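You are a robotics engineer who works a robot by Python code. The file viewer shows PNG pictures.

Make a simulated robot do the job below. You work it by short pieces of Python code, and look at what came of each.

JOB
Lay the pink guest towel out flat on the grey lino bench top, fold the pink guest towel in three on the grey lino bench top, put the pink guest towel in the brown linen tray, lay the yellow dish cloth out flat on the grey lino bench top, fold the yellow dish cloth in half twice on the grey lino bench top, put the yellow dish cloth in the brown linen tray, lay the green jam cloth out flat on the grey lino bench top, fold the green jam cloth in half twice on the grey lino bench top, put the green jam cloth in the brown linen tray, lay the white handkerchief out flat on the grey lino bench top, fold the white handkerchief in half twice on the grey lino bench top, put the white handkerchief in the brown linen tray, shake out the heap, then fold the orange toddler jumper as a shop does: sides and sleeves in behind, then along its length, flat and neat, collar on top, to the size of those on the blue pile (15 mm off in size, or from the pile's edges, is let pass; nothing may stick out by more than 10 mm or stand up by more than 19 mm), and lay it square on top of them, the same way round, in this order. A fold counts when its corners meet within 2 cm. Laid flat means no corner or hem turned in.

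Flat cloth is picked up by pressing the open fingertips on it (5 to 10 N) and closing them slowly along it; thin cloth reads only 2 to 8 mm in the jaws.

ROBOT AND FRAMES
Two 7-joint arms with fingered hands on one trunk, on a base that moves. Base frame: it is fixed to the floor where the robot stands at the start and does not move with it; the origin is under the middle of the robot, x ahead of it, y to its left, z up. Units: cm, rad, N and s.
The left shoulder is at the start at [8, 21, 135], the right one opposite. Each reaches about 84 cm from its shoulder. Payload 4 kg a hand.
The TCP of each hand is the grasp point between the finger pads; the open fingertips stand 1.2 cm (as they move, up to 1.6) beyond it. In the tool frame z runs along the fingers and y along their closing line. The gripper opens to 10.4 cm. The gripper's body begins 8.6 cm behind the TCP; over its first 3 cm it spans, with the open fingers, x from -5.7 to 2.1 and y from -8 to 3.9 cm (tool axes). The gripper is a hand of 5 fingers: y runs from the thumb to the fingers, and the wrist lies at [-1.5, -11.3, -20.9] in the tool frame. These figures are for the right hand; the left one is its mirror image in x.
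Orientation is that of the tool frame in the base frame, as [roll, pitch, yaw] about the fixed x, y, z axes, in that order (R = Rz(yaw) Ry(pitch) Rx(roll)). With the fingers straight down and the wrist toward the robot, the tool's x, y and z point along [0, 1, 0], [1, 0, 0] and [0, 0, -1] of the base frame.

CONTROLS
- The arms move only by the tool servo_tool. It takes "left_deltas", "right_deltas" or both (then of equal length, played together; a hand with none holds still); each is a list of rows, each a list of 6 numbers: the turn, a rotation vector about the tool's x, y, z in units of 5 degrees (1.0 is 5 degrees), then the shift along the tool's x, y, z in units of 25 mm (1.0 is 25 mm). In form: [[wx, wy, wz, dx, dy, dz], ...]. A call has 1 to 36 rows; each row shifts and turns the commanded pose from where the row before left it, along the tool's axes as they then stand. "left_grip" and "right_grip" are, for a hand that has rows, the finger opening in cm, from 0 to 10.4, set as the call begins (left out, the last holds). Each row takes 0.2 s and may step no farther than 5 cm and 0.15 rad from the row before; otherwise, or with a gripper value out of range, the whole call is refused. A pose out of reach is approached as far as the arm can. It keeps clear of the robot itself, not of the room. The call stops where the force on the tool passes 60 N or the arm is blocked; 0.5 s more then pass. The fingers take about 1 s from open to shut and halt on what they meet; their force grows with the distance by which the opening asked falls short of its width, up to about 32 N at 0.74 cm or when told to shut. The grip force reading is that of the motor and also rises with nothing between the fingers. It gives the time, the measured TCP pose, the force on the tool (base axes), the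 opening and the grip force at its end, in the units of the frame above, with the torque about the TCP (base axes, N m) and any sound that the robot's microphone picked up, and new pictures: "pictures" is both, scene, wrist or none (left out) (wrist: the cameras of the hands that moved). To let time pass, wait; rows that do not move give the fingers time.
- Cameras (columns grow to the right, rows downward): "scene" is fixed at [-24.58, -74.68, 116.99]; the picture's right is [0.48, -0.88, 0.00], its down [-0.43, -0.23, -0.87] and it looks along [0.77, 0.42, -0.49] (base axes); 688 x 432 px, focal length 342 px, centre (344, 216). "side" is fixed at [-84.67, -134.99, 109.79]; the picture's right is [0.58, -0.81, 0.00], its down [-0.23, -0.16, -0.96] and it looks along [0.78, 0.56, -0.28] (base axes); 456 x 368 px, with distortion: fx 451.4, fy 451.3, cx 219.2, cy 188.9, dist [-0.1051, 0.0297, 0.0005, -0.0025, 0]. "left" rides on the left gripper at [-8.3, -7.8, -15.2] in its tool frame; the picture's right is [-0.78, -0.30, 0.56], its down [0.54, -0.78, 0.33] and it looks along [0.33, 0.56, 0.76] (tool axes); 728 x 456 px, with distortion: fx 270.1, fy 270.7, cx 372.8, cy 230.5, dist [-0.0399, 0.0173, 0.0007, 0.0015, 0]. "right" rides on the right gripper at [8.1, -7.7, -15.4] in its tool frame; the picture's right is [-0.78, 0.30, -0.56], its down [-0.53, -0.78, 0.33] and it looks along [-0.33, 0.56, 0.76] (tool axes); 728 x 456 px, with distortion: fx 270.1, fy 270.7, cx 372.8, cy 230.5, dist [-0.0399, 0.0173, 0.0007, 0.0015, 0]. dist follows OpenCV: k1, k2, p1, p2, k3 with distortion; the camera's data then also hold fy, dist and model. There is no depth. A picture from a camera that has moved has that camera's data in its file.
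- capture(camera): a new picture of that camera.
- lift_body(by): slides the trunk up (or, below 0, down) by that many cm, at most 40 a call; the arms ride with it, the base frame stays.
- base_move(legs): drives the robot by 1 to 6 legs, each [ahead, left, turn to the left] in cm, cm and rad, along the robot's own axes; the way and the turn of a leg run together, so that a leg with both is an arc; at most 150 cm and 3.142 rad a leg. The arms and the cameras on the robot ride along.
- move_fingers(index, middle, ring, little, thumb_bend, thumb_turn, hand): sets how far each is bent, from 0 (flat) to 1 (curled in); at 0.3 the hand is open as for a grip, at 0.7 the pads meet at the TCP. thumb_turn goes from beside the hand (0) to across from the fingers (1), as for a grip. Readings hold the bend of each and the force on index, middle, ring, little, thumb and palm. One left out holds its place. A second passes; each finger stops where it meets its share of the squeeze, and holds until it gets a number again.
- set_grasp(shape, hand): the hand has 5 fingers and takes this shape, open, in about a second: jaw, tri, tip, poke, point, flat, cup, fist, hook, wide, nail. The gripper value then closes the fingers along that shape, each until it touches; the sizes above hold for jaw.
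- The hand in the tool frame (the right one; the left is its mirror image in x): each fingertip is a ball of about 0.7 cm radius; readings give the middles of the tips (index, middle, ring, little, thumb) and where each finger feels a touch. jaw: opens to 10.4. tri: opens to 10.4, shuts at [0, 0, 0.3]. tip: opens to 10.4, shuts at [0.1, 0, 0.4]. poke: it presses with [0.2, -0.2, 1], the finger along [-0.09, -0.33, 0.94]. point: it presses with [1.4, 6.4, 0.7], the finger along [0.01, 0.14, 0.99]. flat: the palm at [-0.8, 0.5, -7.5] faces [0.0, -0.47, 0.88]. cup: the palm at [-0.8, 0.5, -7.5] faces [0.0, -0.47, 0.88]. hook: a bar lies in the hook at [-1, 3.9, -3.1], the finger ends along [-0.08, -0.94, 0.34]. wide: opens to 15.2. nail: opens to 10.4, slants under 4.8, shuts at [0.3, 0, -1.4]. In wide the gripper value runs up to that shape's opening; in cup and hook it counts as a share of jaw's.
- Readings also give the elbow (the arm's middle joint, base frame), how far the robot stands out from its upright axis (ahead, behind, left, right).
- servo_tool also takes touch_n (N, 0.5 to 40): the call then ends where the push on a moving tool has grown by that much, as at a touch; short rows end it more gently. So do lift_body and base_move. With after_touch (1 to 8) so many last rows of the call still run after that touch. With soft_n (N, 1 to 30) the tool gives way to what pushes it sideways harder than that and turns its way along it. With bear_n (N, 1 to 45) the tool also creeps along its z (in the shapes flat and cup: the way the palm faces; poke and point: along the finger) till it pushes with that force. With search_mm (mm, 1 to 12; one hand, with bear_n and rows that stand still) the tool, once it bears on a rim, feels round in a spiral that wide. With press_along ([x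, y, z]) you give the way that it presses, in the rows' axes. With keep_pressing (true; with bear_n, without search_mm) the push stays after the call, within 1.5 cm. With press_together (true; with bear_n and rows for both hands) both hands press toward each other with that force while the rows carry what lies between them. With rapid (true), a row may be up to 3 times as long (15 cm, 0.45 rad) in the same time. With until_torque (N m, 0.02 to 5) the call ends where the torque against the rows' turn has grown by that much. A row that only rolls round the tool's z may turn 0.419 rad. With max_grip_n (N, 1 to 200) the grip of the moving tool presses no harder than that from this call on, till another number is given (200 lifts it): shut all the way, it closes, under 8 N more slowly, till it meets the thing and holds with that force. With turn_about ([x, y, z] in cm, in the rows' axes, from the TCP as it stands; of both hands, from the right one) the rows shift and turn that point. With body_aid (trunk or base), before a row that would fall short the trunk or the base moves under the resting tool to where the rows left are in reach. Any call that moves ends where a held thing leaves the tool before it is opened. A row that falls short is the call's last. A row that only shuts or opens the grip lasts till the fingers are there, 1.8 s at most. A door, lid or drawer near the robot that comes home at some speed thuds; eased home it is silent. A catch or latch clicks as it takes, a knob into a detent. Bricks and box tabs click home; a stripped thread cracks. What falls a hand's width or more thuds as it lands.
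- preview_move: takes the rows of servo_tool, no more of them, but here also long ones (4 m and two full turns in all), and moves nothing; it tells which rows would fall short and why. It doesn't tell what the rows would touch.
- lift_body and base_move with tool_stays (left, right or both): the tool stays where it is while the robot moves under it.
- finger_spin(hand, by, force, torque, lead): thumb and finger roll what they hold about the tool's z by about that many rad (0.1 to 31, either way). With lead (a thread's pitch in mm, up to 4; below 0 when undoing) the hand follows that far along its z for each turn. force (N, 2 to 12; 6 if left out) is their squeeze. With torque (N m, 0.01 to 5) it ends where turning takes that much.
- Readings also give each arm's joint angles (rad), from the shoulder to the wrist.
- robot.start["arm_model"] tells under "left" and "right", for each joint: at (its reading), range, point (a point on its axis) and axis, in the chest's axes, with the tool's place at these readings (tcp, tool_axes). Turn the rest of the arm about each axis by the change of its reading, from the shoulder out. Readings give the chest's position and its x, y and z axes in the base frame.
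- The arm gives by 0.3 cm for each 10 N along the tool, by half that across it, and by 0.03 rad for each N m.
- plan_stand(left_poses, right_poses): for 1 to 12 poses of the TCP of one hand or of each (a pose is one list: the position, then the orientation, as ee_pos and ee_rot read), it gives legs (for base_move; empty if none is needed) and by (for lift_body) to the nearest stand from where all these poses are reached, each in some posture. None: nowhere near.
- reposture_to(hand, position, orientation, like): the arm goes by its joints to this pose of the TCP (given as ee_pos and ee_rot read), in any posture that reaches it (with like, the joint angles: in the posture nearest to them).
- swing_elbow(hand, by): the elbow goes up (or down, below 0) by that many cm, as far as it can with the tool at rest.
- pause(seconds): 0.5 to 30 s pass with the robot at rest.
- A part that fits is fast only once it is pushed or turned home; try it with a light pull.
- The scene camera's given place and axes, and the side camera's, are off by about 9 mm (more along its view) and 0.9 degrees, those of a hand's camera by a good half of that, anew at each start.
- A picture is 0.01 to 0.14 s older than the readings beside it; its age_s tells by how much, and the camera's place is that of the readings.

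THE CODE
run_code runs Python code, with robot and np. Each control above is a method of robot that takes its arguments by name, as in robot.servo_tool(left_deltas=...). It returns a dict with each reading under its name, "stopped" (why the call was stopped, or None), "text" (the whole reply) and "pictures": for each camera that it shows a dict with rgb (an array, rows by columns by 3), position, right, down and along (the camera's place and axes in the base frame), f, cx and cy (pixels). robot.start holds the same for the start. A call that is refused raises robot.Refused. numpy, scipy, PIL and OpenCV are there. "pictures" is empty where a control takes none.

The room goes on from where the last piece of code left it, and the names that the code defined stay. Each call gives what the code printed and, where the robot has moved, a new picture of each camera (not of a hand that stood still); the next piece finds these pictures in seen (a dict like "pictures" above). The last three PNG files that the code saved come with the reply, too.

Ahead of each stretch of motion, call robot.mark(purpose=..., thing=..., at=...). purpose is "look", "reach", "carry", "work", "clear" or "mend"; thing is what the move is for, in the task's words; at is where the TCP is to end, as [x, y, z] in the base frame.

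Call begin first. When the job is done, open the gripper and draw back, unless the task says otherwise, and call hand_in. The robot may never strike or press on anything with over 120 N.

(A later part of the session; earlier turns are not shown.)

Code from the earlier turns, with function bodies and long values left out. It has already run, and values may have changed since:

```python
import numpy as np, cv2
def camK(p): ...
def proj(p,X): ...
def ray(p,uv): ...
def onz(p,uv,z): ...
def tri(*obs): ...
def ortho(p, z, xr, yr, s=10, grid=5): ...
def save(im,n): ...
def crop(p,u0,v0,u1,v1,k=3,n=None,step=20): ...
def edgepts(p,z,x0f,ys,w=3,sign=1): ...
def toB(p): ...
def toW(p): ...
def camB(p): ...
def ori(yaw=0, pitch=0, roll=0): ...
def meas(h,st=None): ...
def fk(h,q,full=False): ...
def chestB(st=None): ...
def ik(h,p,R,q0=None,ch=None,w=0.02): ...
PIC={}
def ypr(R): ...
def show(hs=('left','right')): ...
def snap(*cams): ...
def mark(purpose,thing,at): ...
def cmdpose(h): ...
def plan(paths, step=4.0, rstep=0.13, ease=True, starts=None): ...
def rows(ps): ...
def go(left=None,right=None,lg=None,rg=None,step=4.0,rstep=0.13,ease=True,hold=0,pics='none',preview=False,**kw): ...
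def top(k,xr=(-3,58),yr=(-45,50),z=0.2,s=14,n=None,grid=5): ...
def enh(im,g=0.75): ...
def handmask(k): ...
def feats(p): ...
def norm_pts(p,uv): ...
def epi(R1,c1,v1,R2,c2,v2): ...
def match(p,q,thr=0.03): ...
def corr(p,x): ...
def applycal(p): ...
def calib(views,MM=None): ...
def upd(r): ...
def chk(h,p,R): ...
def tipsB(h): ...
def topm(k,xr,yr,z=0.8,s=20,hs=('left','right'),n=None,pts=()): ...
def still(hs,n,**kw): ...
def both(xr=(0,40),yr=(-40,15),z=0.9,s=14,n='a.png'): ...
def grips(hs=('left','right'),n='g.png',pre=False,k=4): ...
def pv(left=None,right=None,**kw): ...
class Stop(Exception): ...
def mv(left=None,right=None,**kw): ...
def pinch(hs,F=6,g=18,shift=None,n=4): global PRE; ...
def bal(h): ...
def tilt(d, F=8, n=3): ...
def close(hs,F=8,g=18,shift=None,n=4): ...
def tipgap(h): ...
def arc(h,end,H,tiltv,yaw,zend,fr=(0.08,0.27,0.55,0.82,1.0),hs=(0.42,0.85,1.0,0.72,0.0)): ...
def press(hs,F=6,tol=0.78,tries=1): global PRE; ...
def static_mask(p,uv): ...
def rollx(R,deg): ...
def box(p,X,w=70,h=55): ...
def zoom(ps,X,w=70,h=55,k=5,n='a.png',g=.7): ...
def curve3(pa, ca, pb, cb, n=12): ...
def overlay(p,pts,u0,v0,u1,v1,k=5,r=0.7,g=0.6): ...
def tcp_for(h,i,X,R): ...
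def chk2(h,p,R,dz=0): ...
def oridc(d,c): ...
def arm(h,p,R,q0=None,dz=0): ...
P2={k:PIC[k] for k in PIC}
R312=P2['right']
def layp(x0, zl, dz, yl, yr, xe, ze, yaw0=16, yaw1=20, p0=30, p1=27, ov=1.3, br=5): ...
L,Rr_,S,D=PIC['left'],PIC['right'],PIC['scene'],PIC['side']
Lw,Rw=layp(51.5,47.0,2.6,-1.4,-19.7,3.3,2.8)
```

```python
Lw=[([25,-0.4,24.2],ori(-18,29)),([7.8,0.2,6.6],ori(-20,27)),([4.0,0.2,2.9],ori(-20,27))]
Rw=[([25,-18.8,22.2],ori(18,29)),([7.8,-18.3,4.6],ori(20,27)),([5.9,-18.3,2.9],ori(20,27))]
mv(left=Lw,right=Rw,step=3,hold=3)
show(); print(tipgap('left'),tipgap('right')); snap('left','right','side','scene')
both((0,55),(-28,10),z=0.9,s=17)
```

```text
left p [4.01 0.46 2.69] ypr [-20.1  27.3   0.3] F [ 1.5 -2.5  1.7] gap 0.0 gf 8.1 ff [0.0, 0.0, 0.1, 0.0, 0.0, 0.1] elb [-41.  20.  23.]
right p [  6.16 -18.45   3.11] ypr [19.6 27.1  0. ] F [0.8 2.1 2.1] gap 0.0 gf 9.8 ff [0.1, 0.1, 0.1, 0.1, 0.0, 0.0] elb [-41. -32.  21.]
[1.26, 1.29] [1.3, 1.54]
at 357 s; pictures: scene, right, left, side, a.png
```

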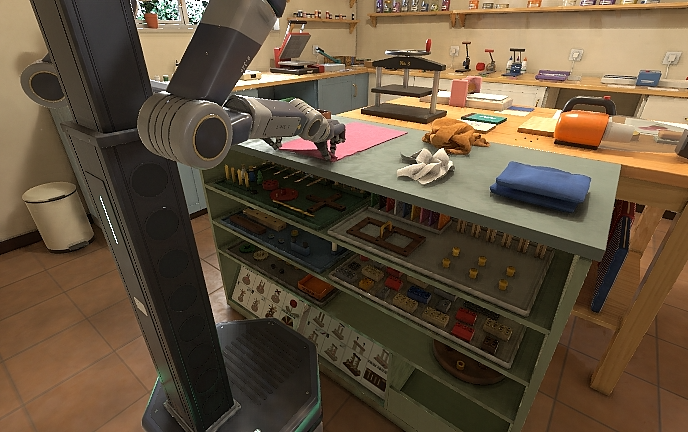

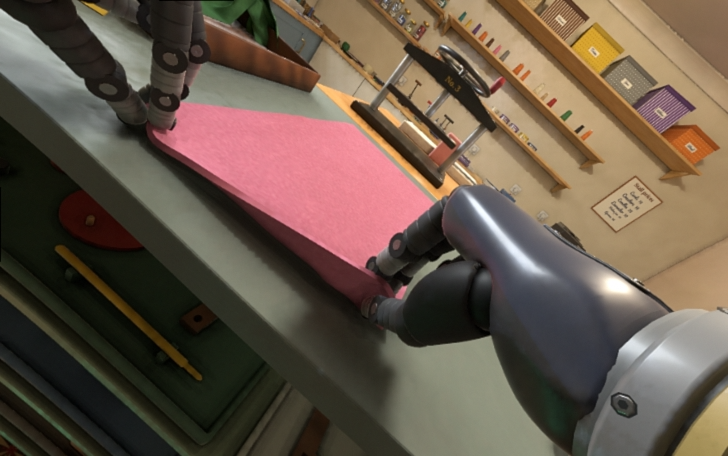

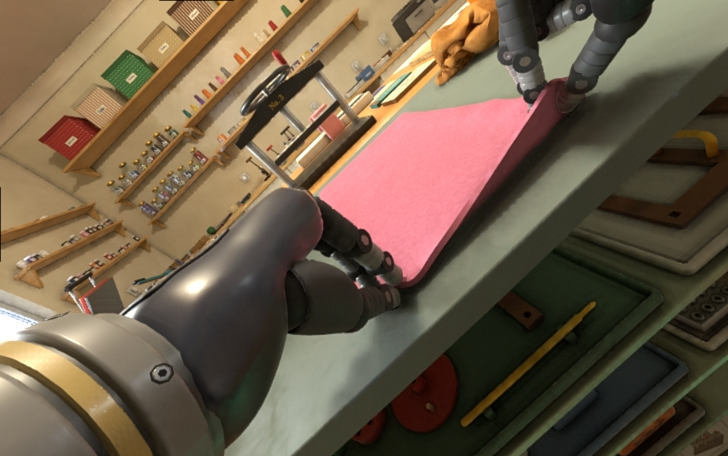

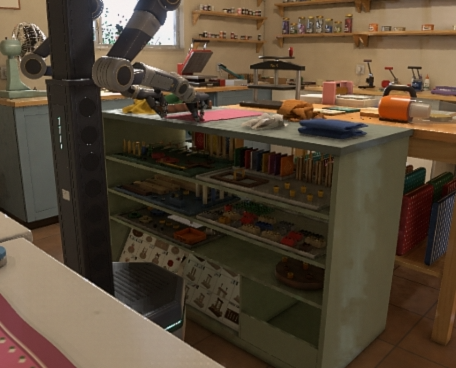

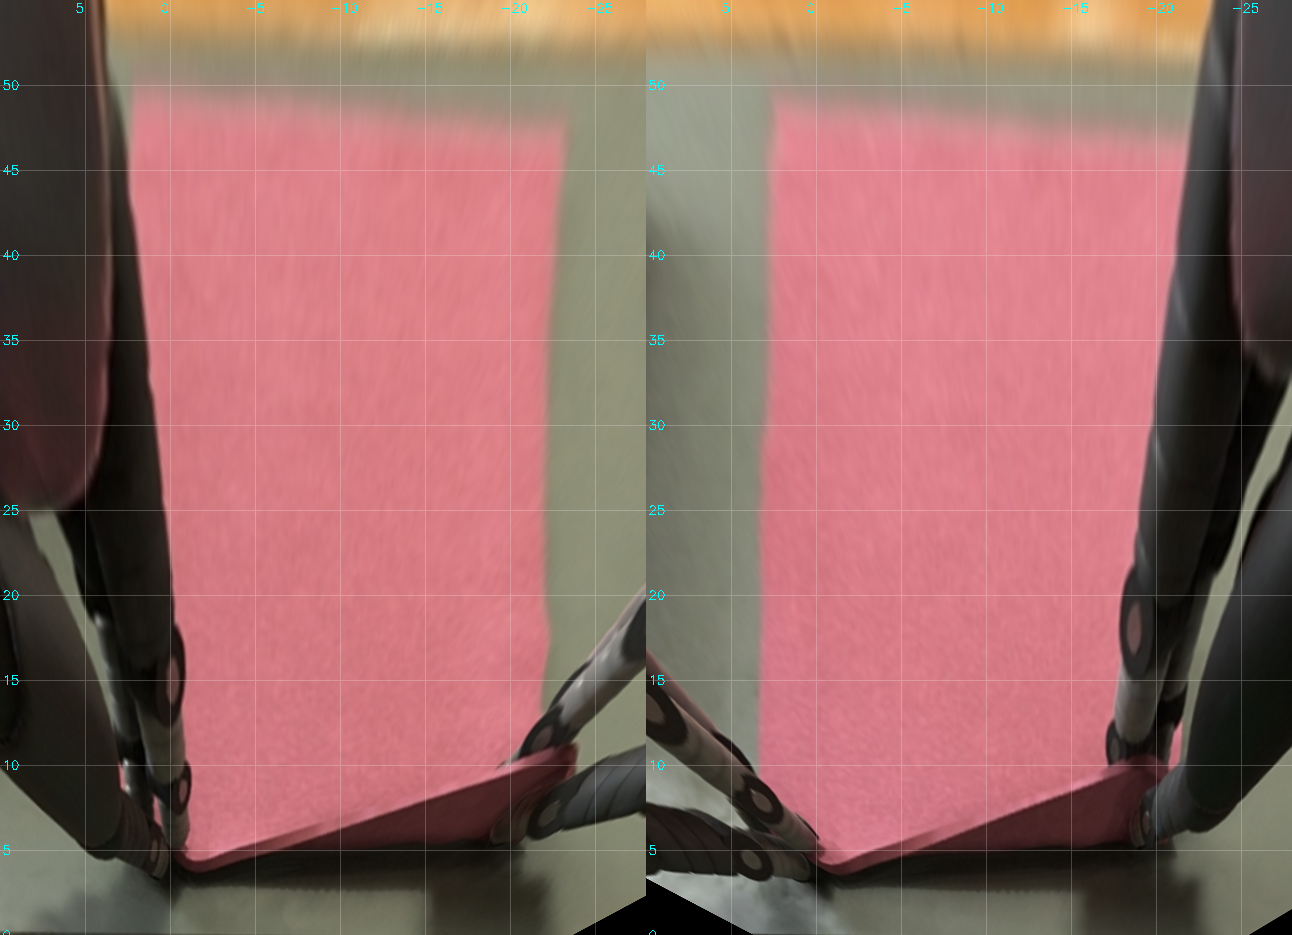

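```python
def foldx(pl,pr,el,er,H,p0,p1,y0,y1,r0,r1,fr=(0.11,0.31,0.5,0.71,0.88,1.0),hs=(0.42,0.84,1.0,0.80,0.38,0.0),n=None):
    W={}
    for h,s,p,e in(('left',-1,pl,el),('right',1,pr,er)):
        p=np.array(p,float); e=np.array(e,float); w=[]
        for f,k in zip(fr,hs):
            q=p+(e-p)*f; q[2]+=H*k; g=min(1,f*1.15)
            w.append((q,ori(s*(y0+(y1-y0)*g),p0+(p1-p0)*g,s*(r0+(r1-r0)*min(1,f*1.5)))))
        W[h]=w[:n]
    return W
W=foldx([4,0.3,2.9],[6.1,-18.2,3.1],[32.0,-0.2,3.7],[28.2,-18.3,3.7],10.3,27,-30,20,10,0,18)
for (a,_),(b,_) in zip(W['left'],W['right']): print(a.round(1),b.round(1),np.linalg.norm(a-b).round(1))
print(pv(W['left'],W['right']))
```

```text
[7.1 0.2 7.3] [  8.5 -18.2   7.5] 18.5
[12.7  0.1 11.8] [ 13.  -18.2  11.9] 18.4
[18.   0.  13.6] [ 17.2 -18.2  13.7] 18.3
[23.9 -0.1 11.7] [ 21.8 -18.3  11.8] 18.3
[28.6 -0.1  7.5] [ 25.5 -18.3   7.5] 18.4
[32.  -0.2  3.7] [ 28.2 -18.3   3.7] 18.5
True
at 357 s; pictures: scene, side
```

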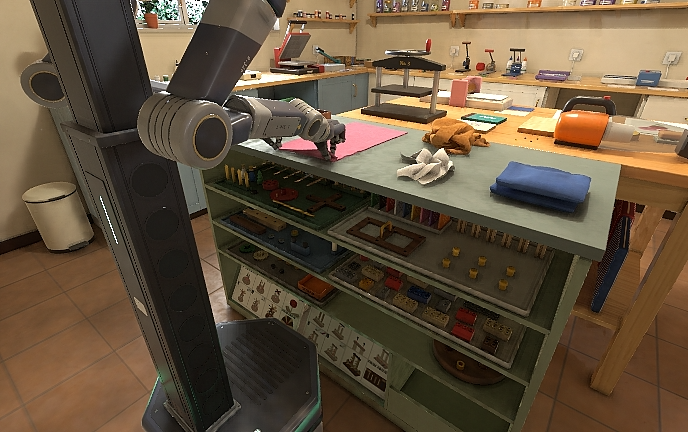

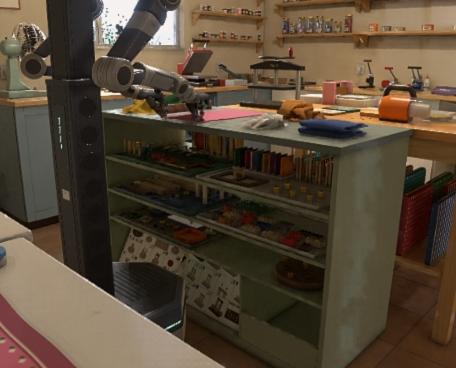

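```python
mark('work','pink guest towel',[32,-0.2,3.7])
mv(left=W['left'][:5],right=W['right'][:5],step=3.2,hold=1)
show(); print(tipgap('left'),tipgap('right')); snap('left','right','side','scene')
both((10,55),(-28,10),z=0.9,s=17)
```

```text
left p [28.79 -0.21  7.47] ypr [-10.2 -30.3 -18.1] F [-0.1 -0.3 -0.6] gap 0.0 gf 8.6 ff [0.0, 0.0, 0.0, 0.0, 0.0, 0.0] elb [ 1.  1. 27.]
right p [ 25.35 -18.03   7.25] ypr [ 10.6 -30.2  18.4] F [ 0.3  0.7 -0.1] gap 0.0 gf 10.4 ff [0.0, 0.1, 0.1, 0.1, 0.1, 0.0] elb [ -2. -33.  22.]
[1.26, 1.21] [1.42, 1.63]
at 361 s; pictures: scene, right, left, side, a.png
```

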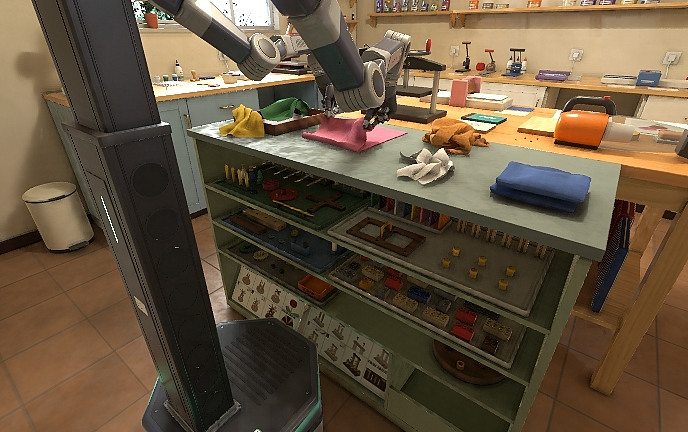

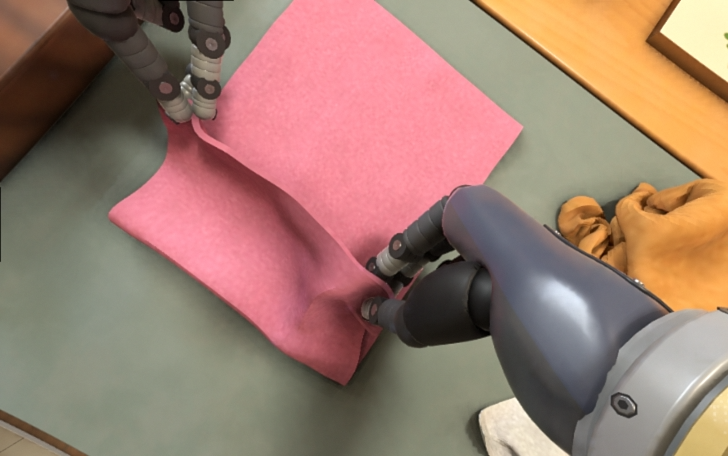

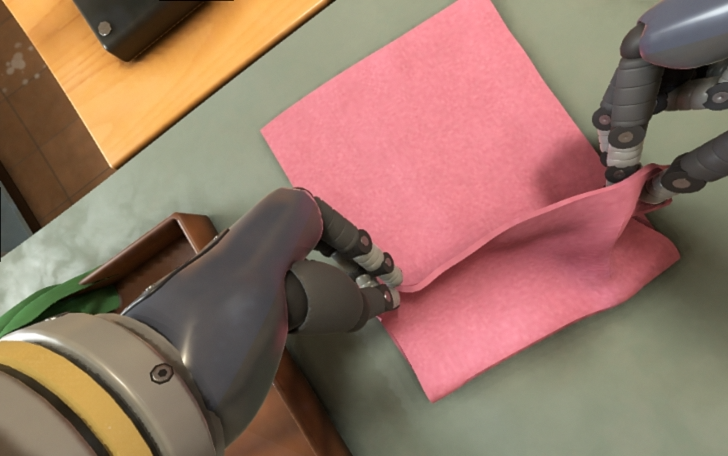

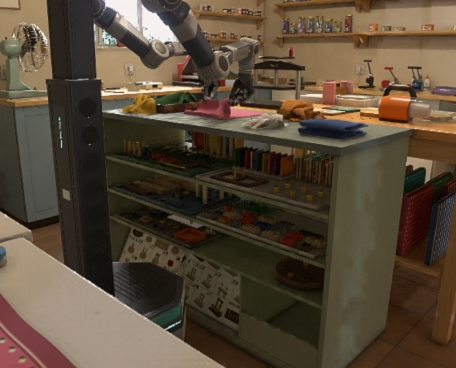

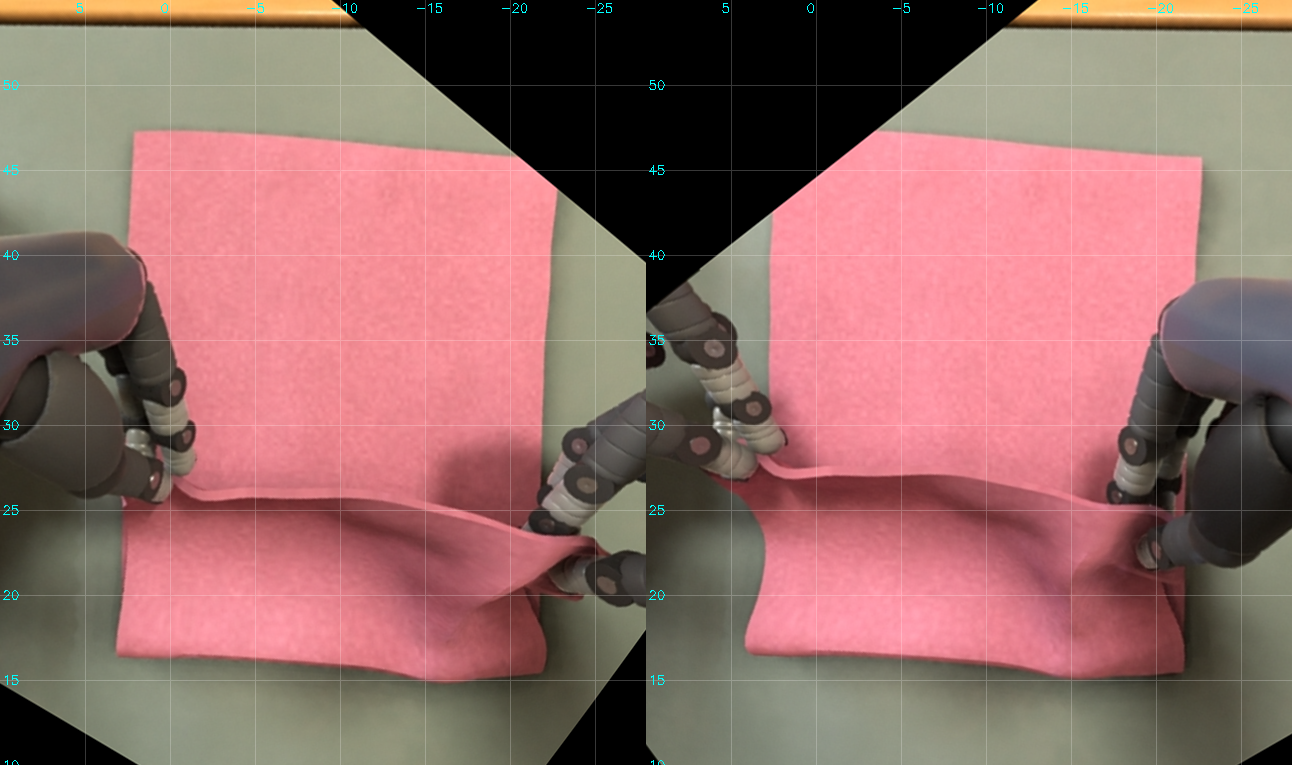

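```python
mark('work','pink guest towel',[30,-0.4,3.6])
mv(left=[([30.1,-0.3,3.6],ori(-10,-32,-18))],right=[([26.7,-18.45,3.6],ori(10,-32,18))],step=2,hold=1)
show(); snap('left','right')
both((10,55),(-28,10),z=1.3,s=17)
```

```text
left p [29.99 -0.26  3.61] ypr [ -9.5 -31.7 -17.9] F [ 0.7  0.1 -0.3] gap 0.0 gf 9.4 ff [0.1, 0.0, 0.0, 0.0, 0.1, 0.0] elb [ 2.  3. 28.]
right p [ 26.9  -18.4    3.76] ypr [  9.8 -31.9  17.7] F [ 0.1  0.2 -1.3] gap 0.0 gf 10.0 ff [0.0, 0.0, 0.0, 0.0, 0.1, 0.0] elb [ -0. -33.  23.]
at 362 s; pictures: scene, right, left, side, a.png
```

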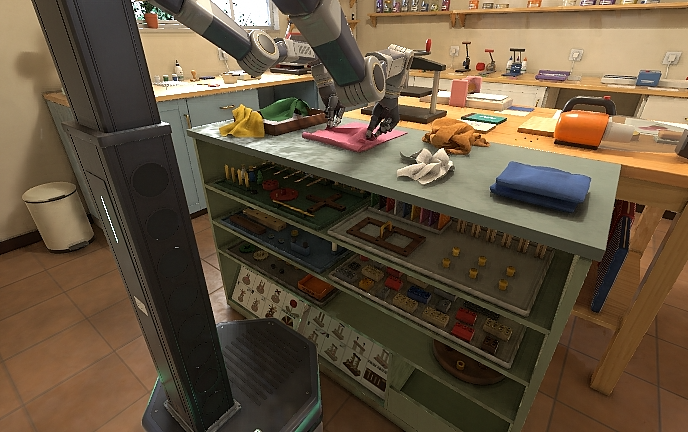

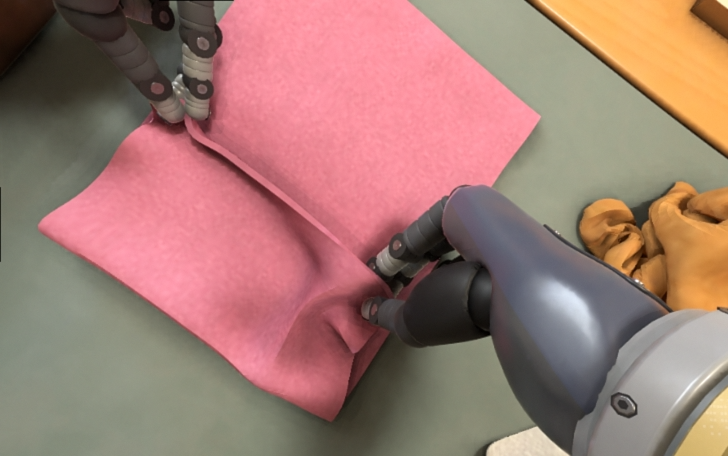

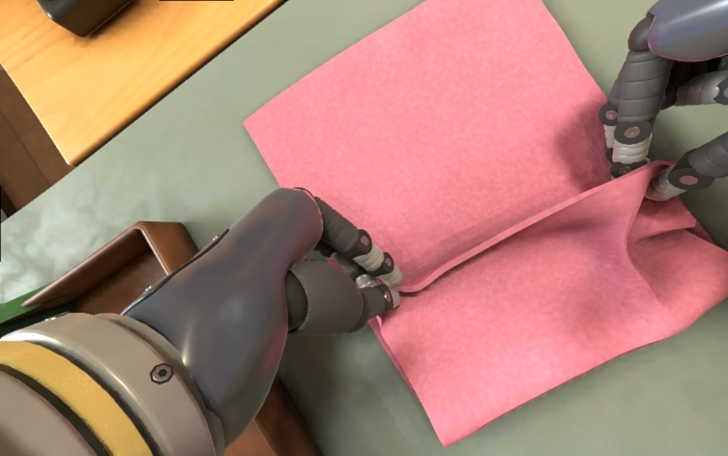

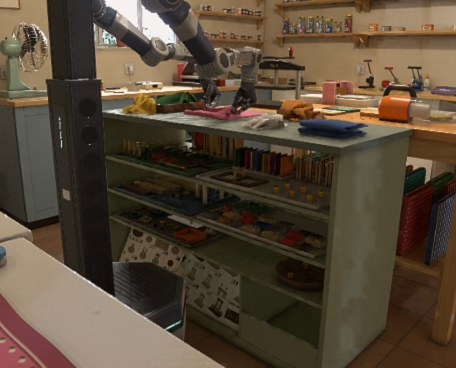

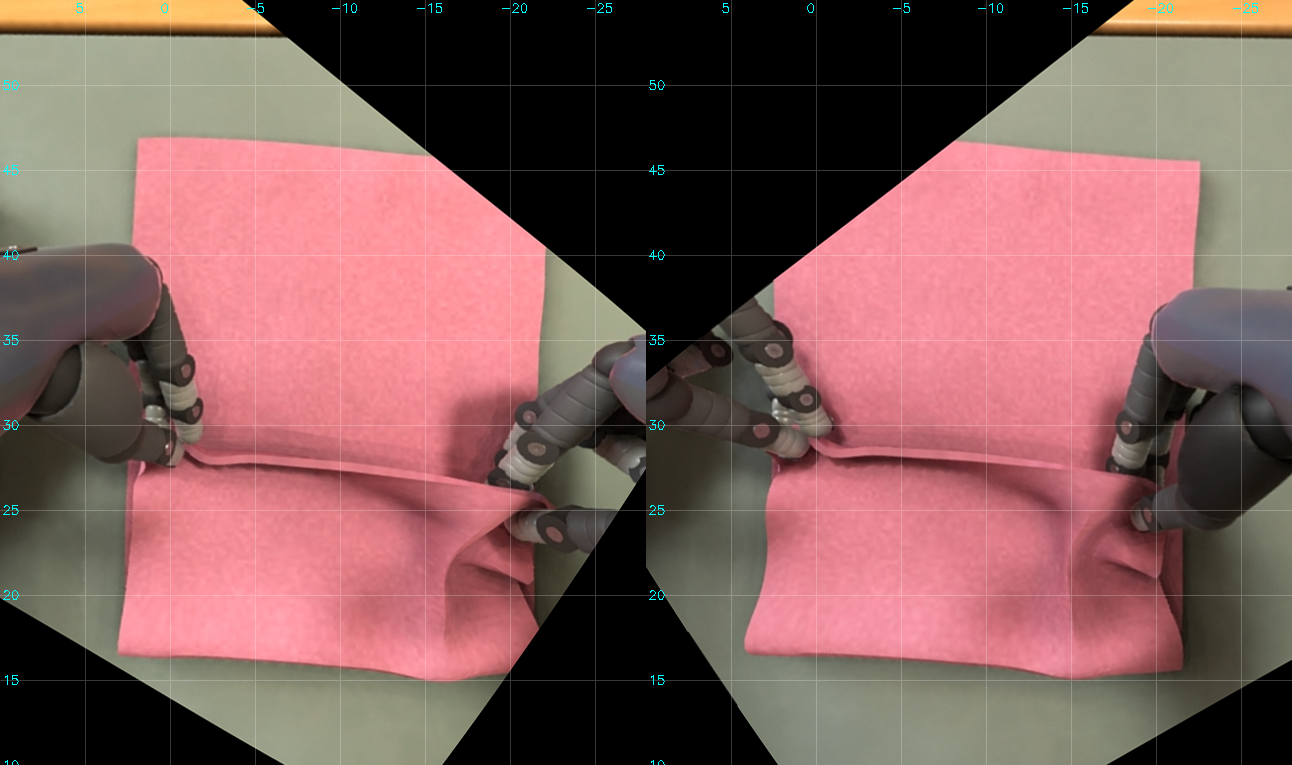

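```python
mv(left=[([31.4,-0.25,3.5],ori(-10,-32,-18))],right=[([28.6,-18.7,3.5],ori(10,-32,18))],step=1.2,hold=1)
show(); snap('left','right')
both((10,50),(-28,10),z=1.3,s=17)
```

```text
left p [31.63 -0.06  3.57] ypr [-10.1 -32.2 -17.6] F [-0.3 -1.4 -0.4] gap 0.0 gf 9.3 ff [0.0, 0.0, 0.0, 0.0, 0.0, 0.0] elb [ 4.  5. 30.]
right p [ 28.52 -18.46   3.52] ypr [ 10.  -32.3  18.2] F [ 0.7  1.3 -0.4] gap 0.0 gf 10.4 ff [0.1, 0.0, 0.1, 0.1, 0.1, 0.0] elb [  1. -32.  25.]
at 363 s; pictures: scene, right, left, side, a.png
```

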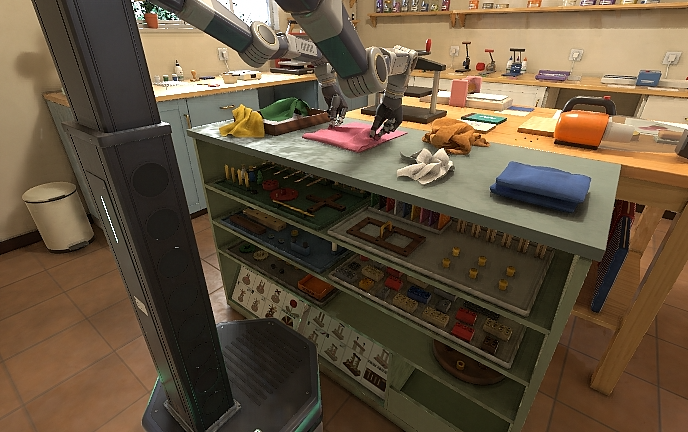

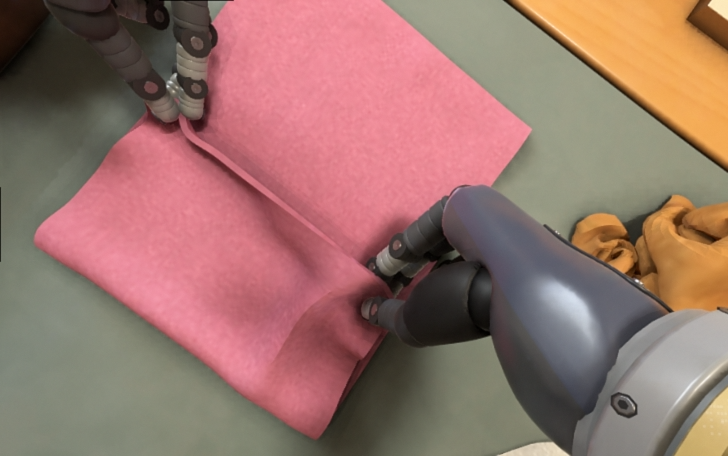

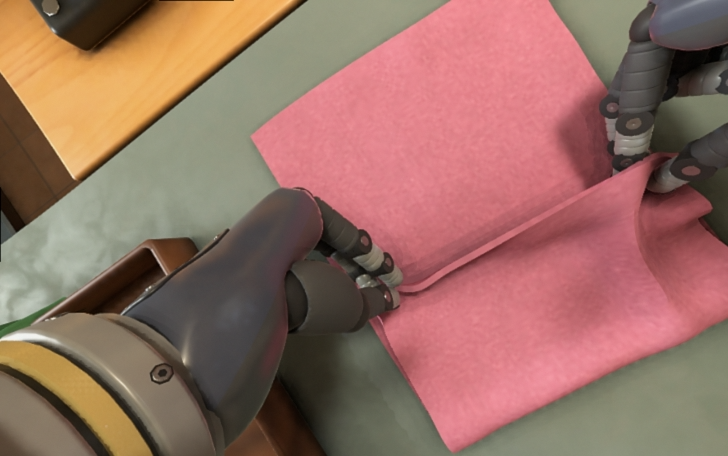

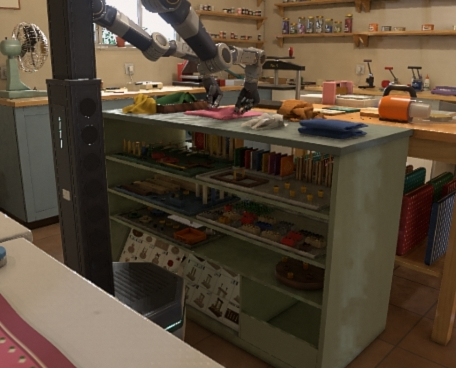

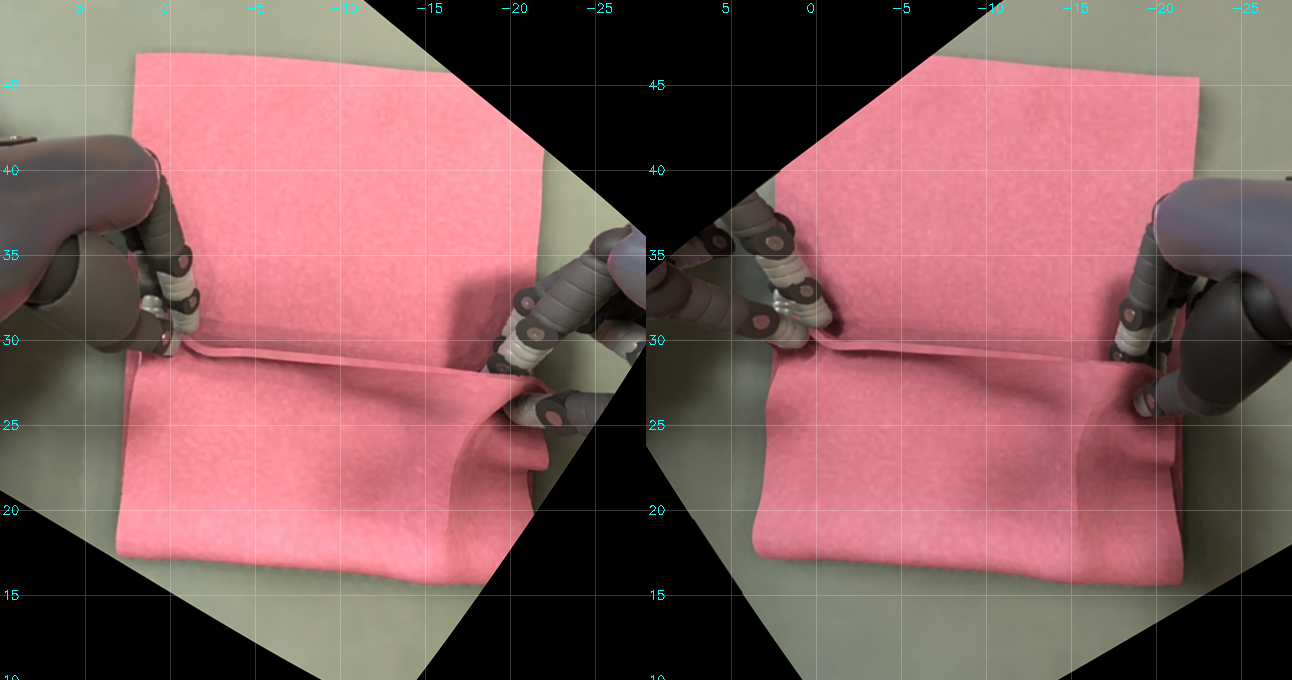

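```python
(pl_,Rl),(pr,Rr)=meas('left'),meas('right')
mark('clear','pink guest towel',[38,0,12])
go(left=[(pl_+[0.3,0,0.8],Rl)],right=[(pr+[0.3,0,0.9],Rr)],lg=2.6,rg=2.8,hold=2,step=0.5)
r=mv(left=[(pl_+[2.6,0,2.0],Rl),([38,0,9],ori(-17,-15,-9)),([40,-0.2,13],ori(-22,0.6))],right=[(pr+[3.2,-0.3,2.2],Rr),([36,-19.6,9],ori(17,-15,9)),([39,-20,13],ori(22,0.6))],lg=3.8,rg=3.8,step=3)
show(); snap('left','right')
both((10,50),(-28,10),z=1.2,s=17)
```

```text
PREVIEW: left hand would fall short: row 2 (row 2: joint 4 at its end (1 is at the shoulder); short by 0.6 cm and 0.0 rad; another posture of the arm reaches the last pose; with body_aid the robot looks for a place from which the rows are in reach)
Traceback (most recent call last):
  File "code118", line 5, in <module>
    r=mv(left=[(pl_+[2.6,0,2.0],Rl),([38,0,9],ori(-17,-15,-9)),([40,-0.2,13],ori(-22,0.6))],right=[(pr+[3.2,-0.3,2.2],Rr),([36,-19.6,9],ori(17,-15,9)),([39,-20,13],ori(22,0.6))],lg=3.8,rg=3.8,step=3)
  File "code25", line 13, in mv
    if not pv(left,right,**kw): raise Stop('out of reach')
                                ^^^^^^^^^^^^^^^^^^^^^^^^^^
Stop: out of reach
at 365 s; pictures: scene, right, left, side
```

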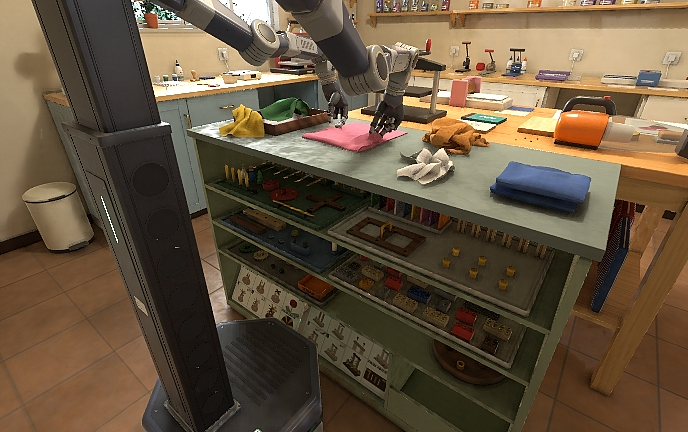

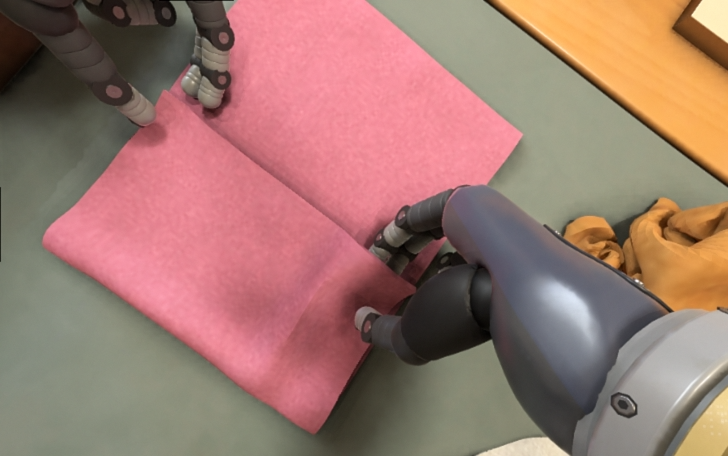

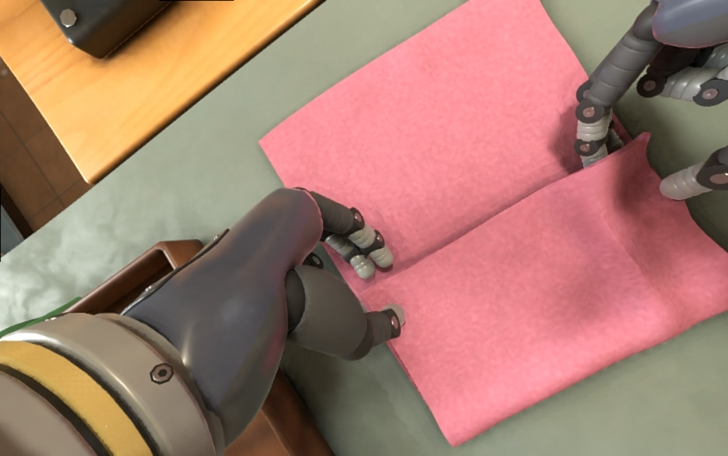

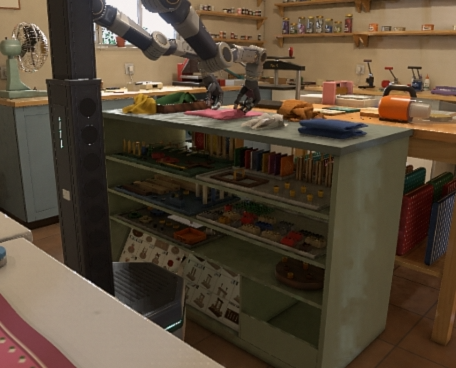

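```python
(pl_,Rl),(pr,Rr)=meas('left'),meas('right')
r=mv(left=[(pl_+[1.8,0,1.5],ori(-12,-24,-15)),([37,0,9],ori(-17,-10,-7)),([40,-0.2,12],ori(-22,0.6))],right=[(pr+[2.8,-0.2,1.6],ori(12,-26,15)),([35.5,-19.6,9],ori(17,-12,8)),([39,-20,12],ori(22,0.6))],lg=3.8,rg=3.8,step=3)
show(); snap('left','right')
both((10,50),(-28,10),z=1.2,s=17)
```

```text
left p [39.79 -0.36 12.07] ypr [-22.    0.5  -0.3] F [ 0.3 -0.3  0.4] gap 3.51 gf 0.1 ff [0.0, 0.0, 0.1, 0.1, 0.0, 0.0] elb [ 1.  1. 27.]
right p [ 39.16 -20.11  12.07] ypr [21.8  0.4 -0.2] F [0.2 0.5 0.3] gap 3.82 gf 0.1 ff [0.0, 0.1, 0.1, 0.0, 0.0, 0.1] elb [  1. -35.  25.]
at 367 s; pictures: scene, right, left, side, a.png
```

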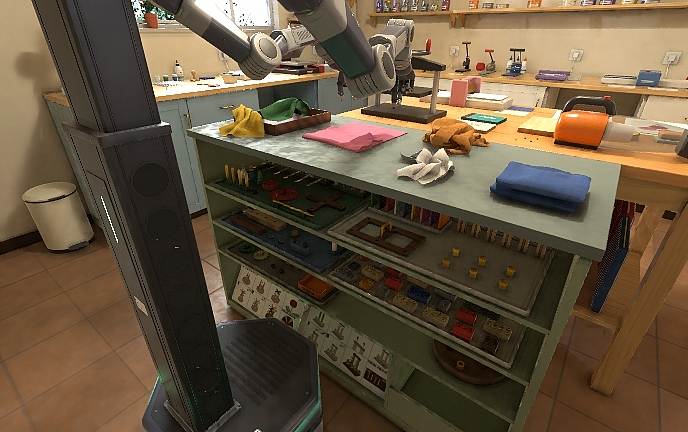

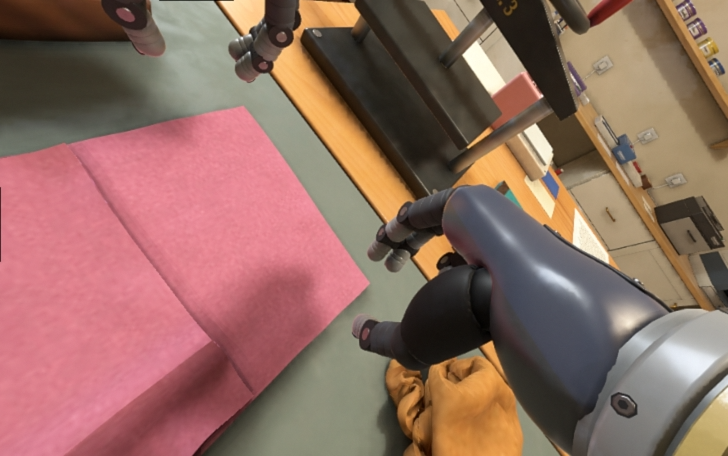

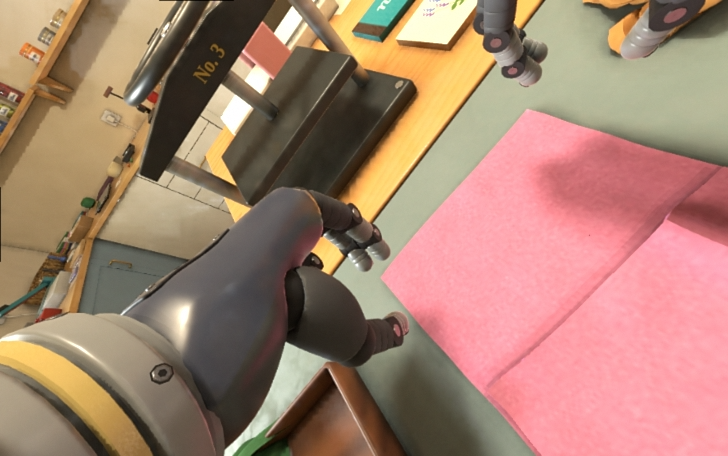

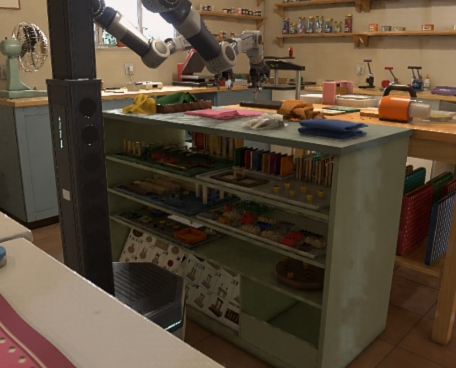

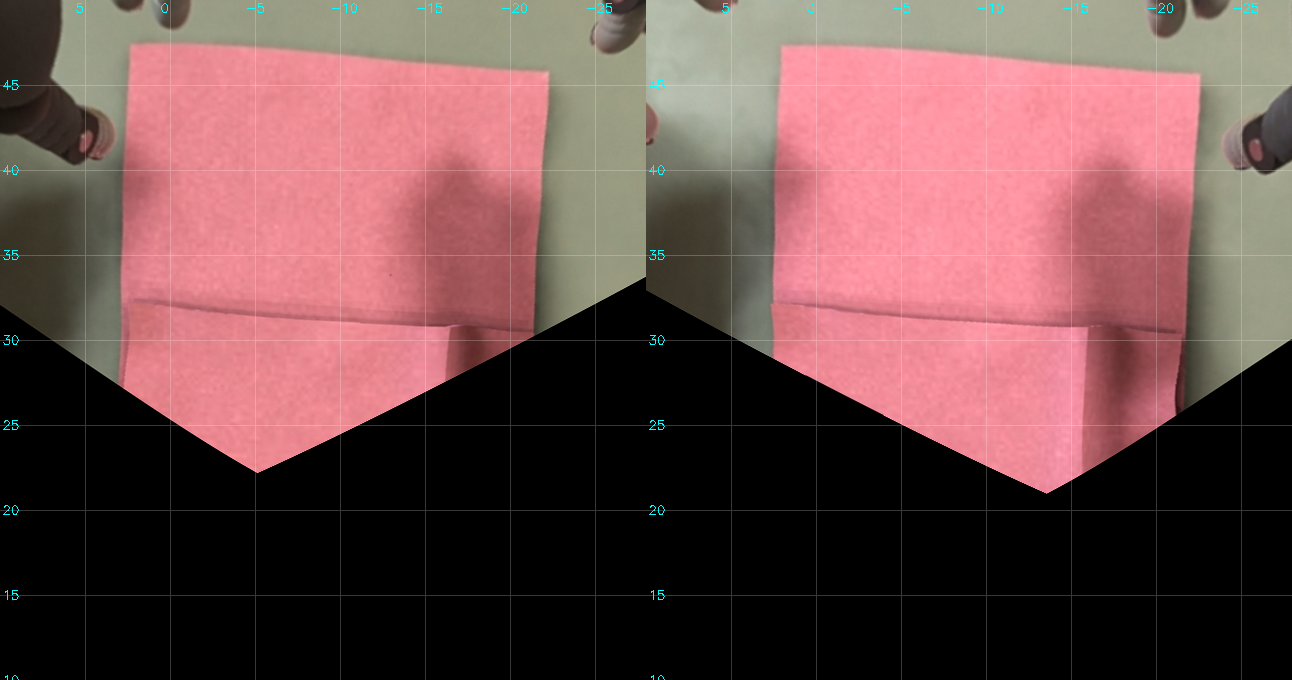

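```python
mark('work','pink guest towel',[29.3,-0.9,2.7])
mv(left=[([31,-0.7,7],ori(-22,-1.5)),([29.3,-0.8,3.1],ori(-22,-1.5))],right=[([29.5,-18.5,7],ori(22,-1.5)),([27.7,-18.1,3.1],ori(22,-1.5))],lg=8,rg=8,step=3)
press(['left','right'],F=4)
save(np.hstack([topm(k,(12,50),(-26,8),z=1.2,s=18) for k in('left','right')]),'a.png')
```

```text
bal {'left': (3.4, -0.11, 0.3), 'right': (1.8, -0.76, 0.0)}
left pressed [29.55 -0.69  2.7 ] [-21.8, -1.1, -0.1]
right pressed [ 27.6  -18.09   2.6 ] [22.2, -1.1, -0.1]
at 370 s; pictures: scene, right, left, side, a.png
```

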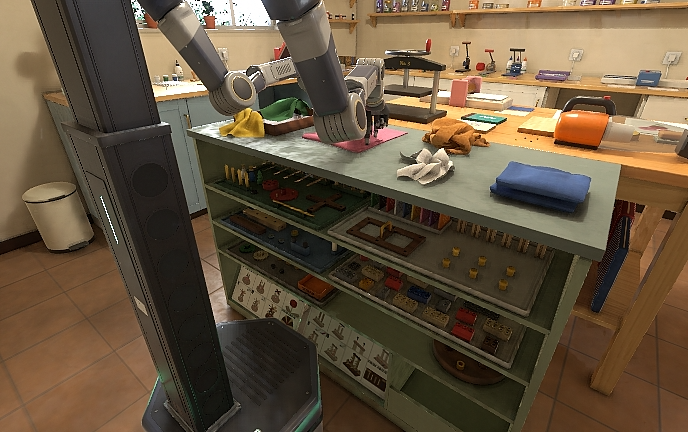

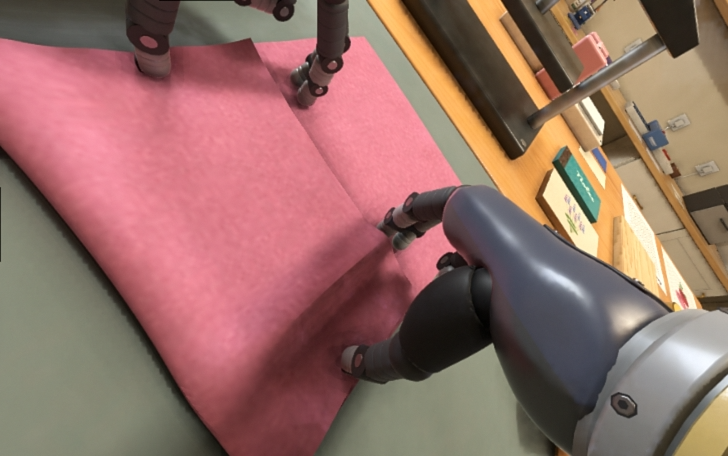

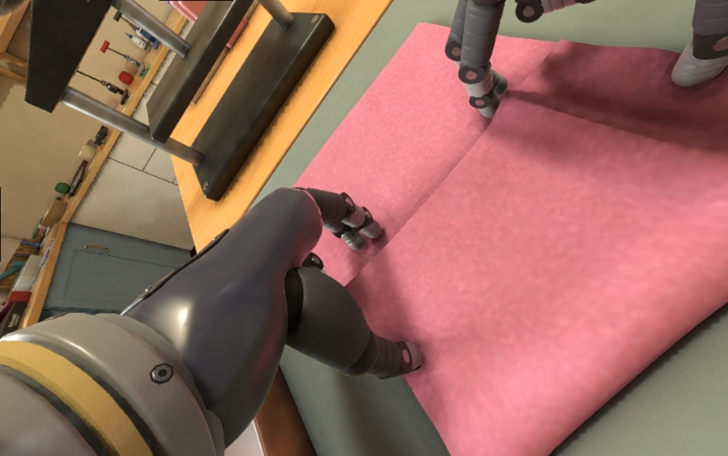

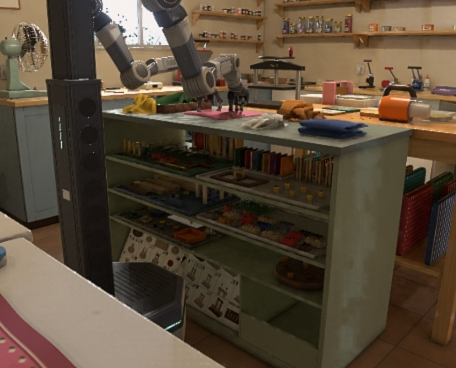

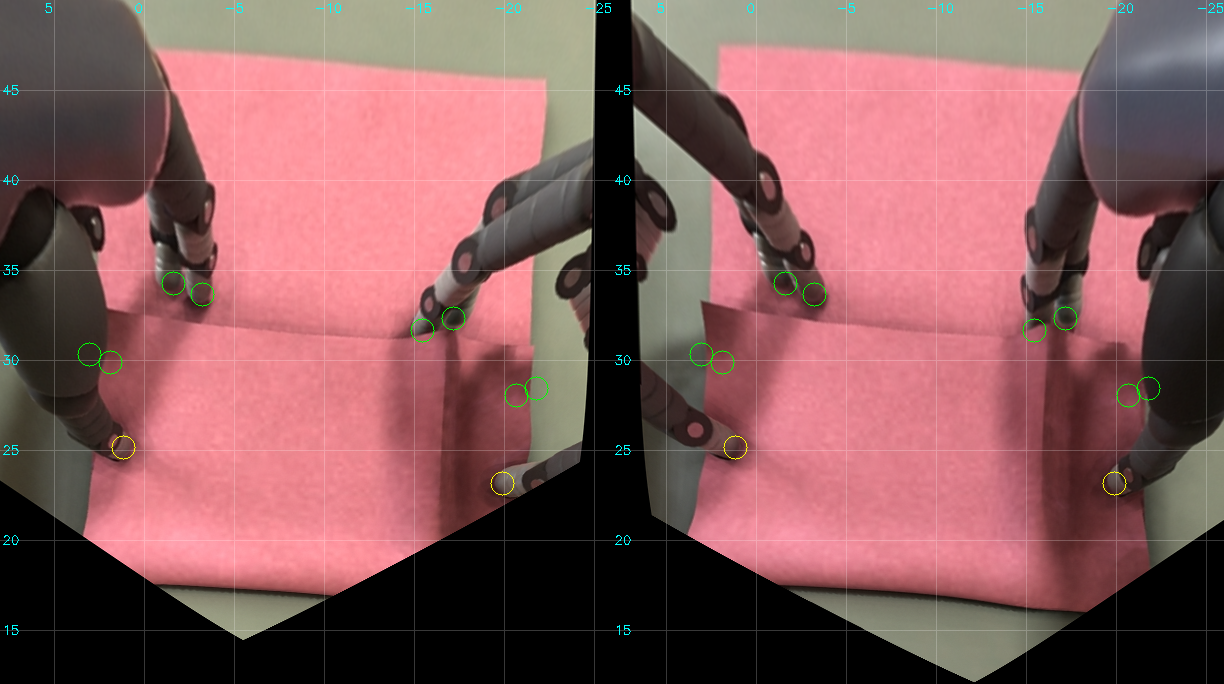

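```python
tilt({'left':0,'right':-0.6},F=4.5,n=2); print({h:bal(h) for h in('left','right')})
T0={h:tipsB(h) for h in('left','right')}
a={h+'_deltas':[[0,0,0,0,-0.55/2.5,0],[0,0,0,0,-0.2/2.5,0],[0.]*6] for h in('left','right')}
upd(robot.servo_tool(**a,left_grip=9.5,right_grip=9.5,bear_n=4))
for h in T0: print(h,(tipsB(h)-T0[h])[[0,1,4]].round(2).tolist(),bal(h))
snap('left','right')
save(np.hstack([topm(k,(12,50),(-26,8),z=1.2,s=18) for k in('left','right')]),'a.png')
```

```text
{'left': (4.9, -0.15, -1.04), 'right': (5.0, -0.15, 0.37)}
left [[-0.67, 0.08, -0.23], [-0.28, 0.05, -0.21], [-1.41, 0.37, -0.07]] (5.8, -0.11, -0.32)
right [[0.37, 0.17, 0.12], [0.02, 0.13, 0.04], [-1.66, -0.69, 0.28]] (4.1, 0.46, -0.36)
at 373 s; pictures: scene, right, left, side, a.png
```

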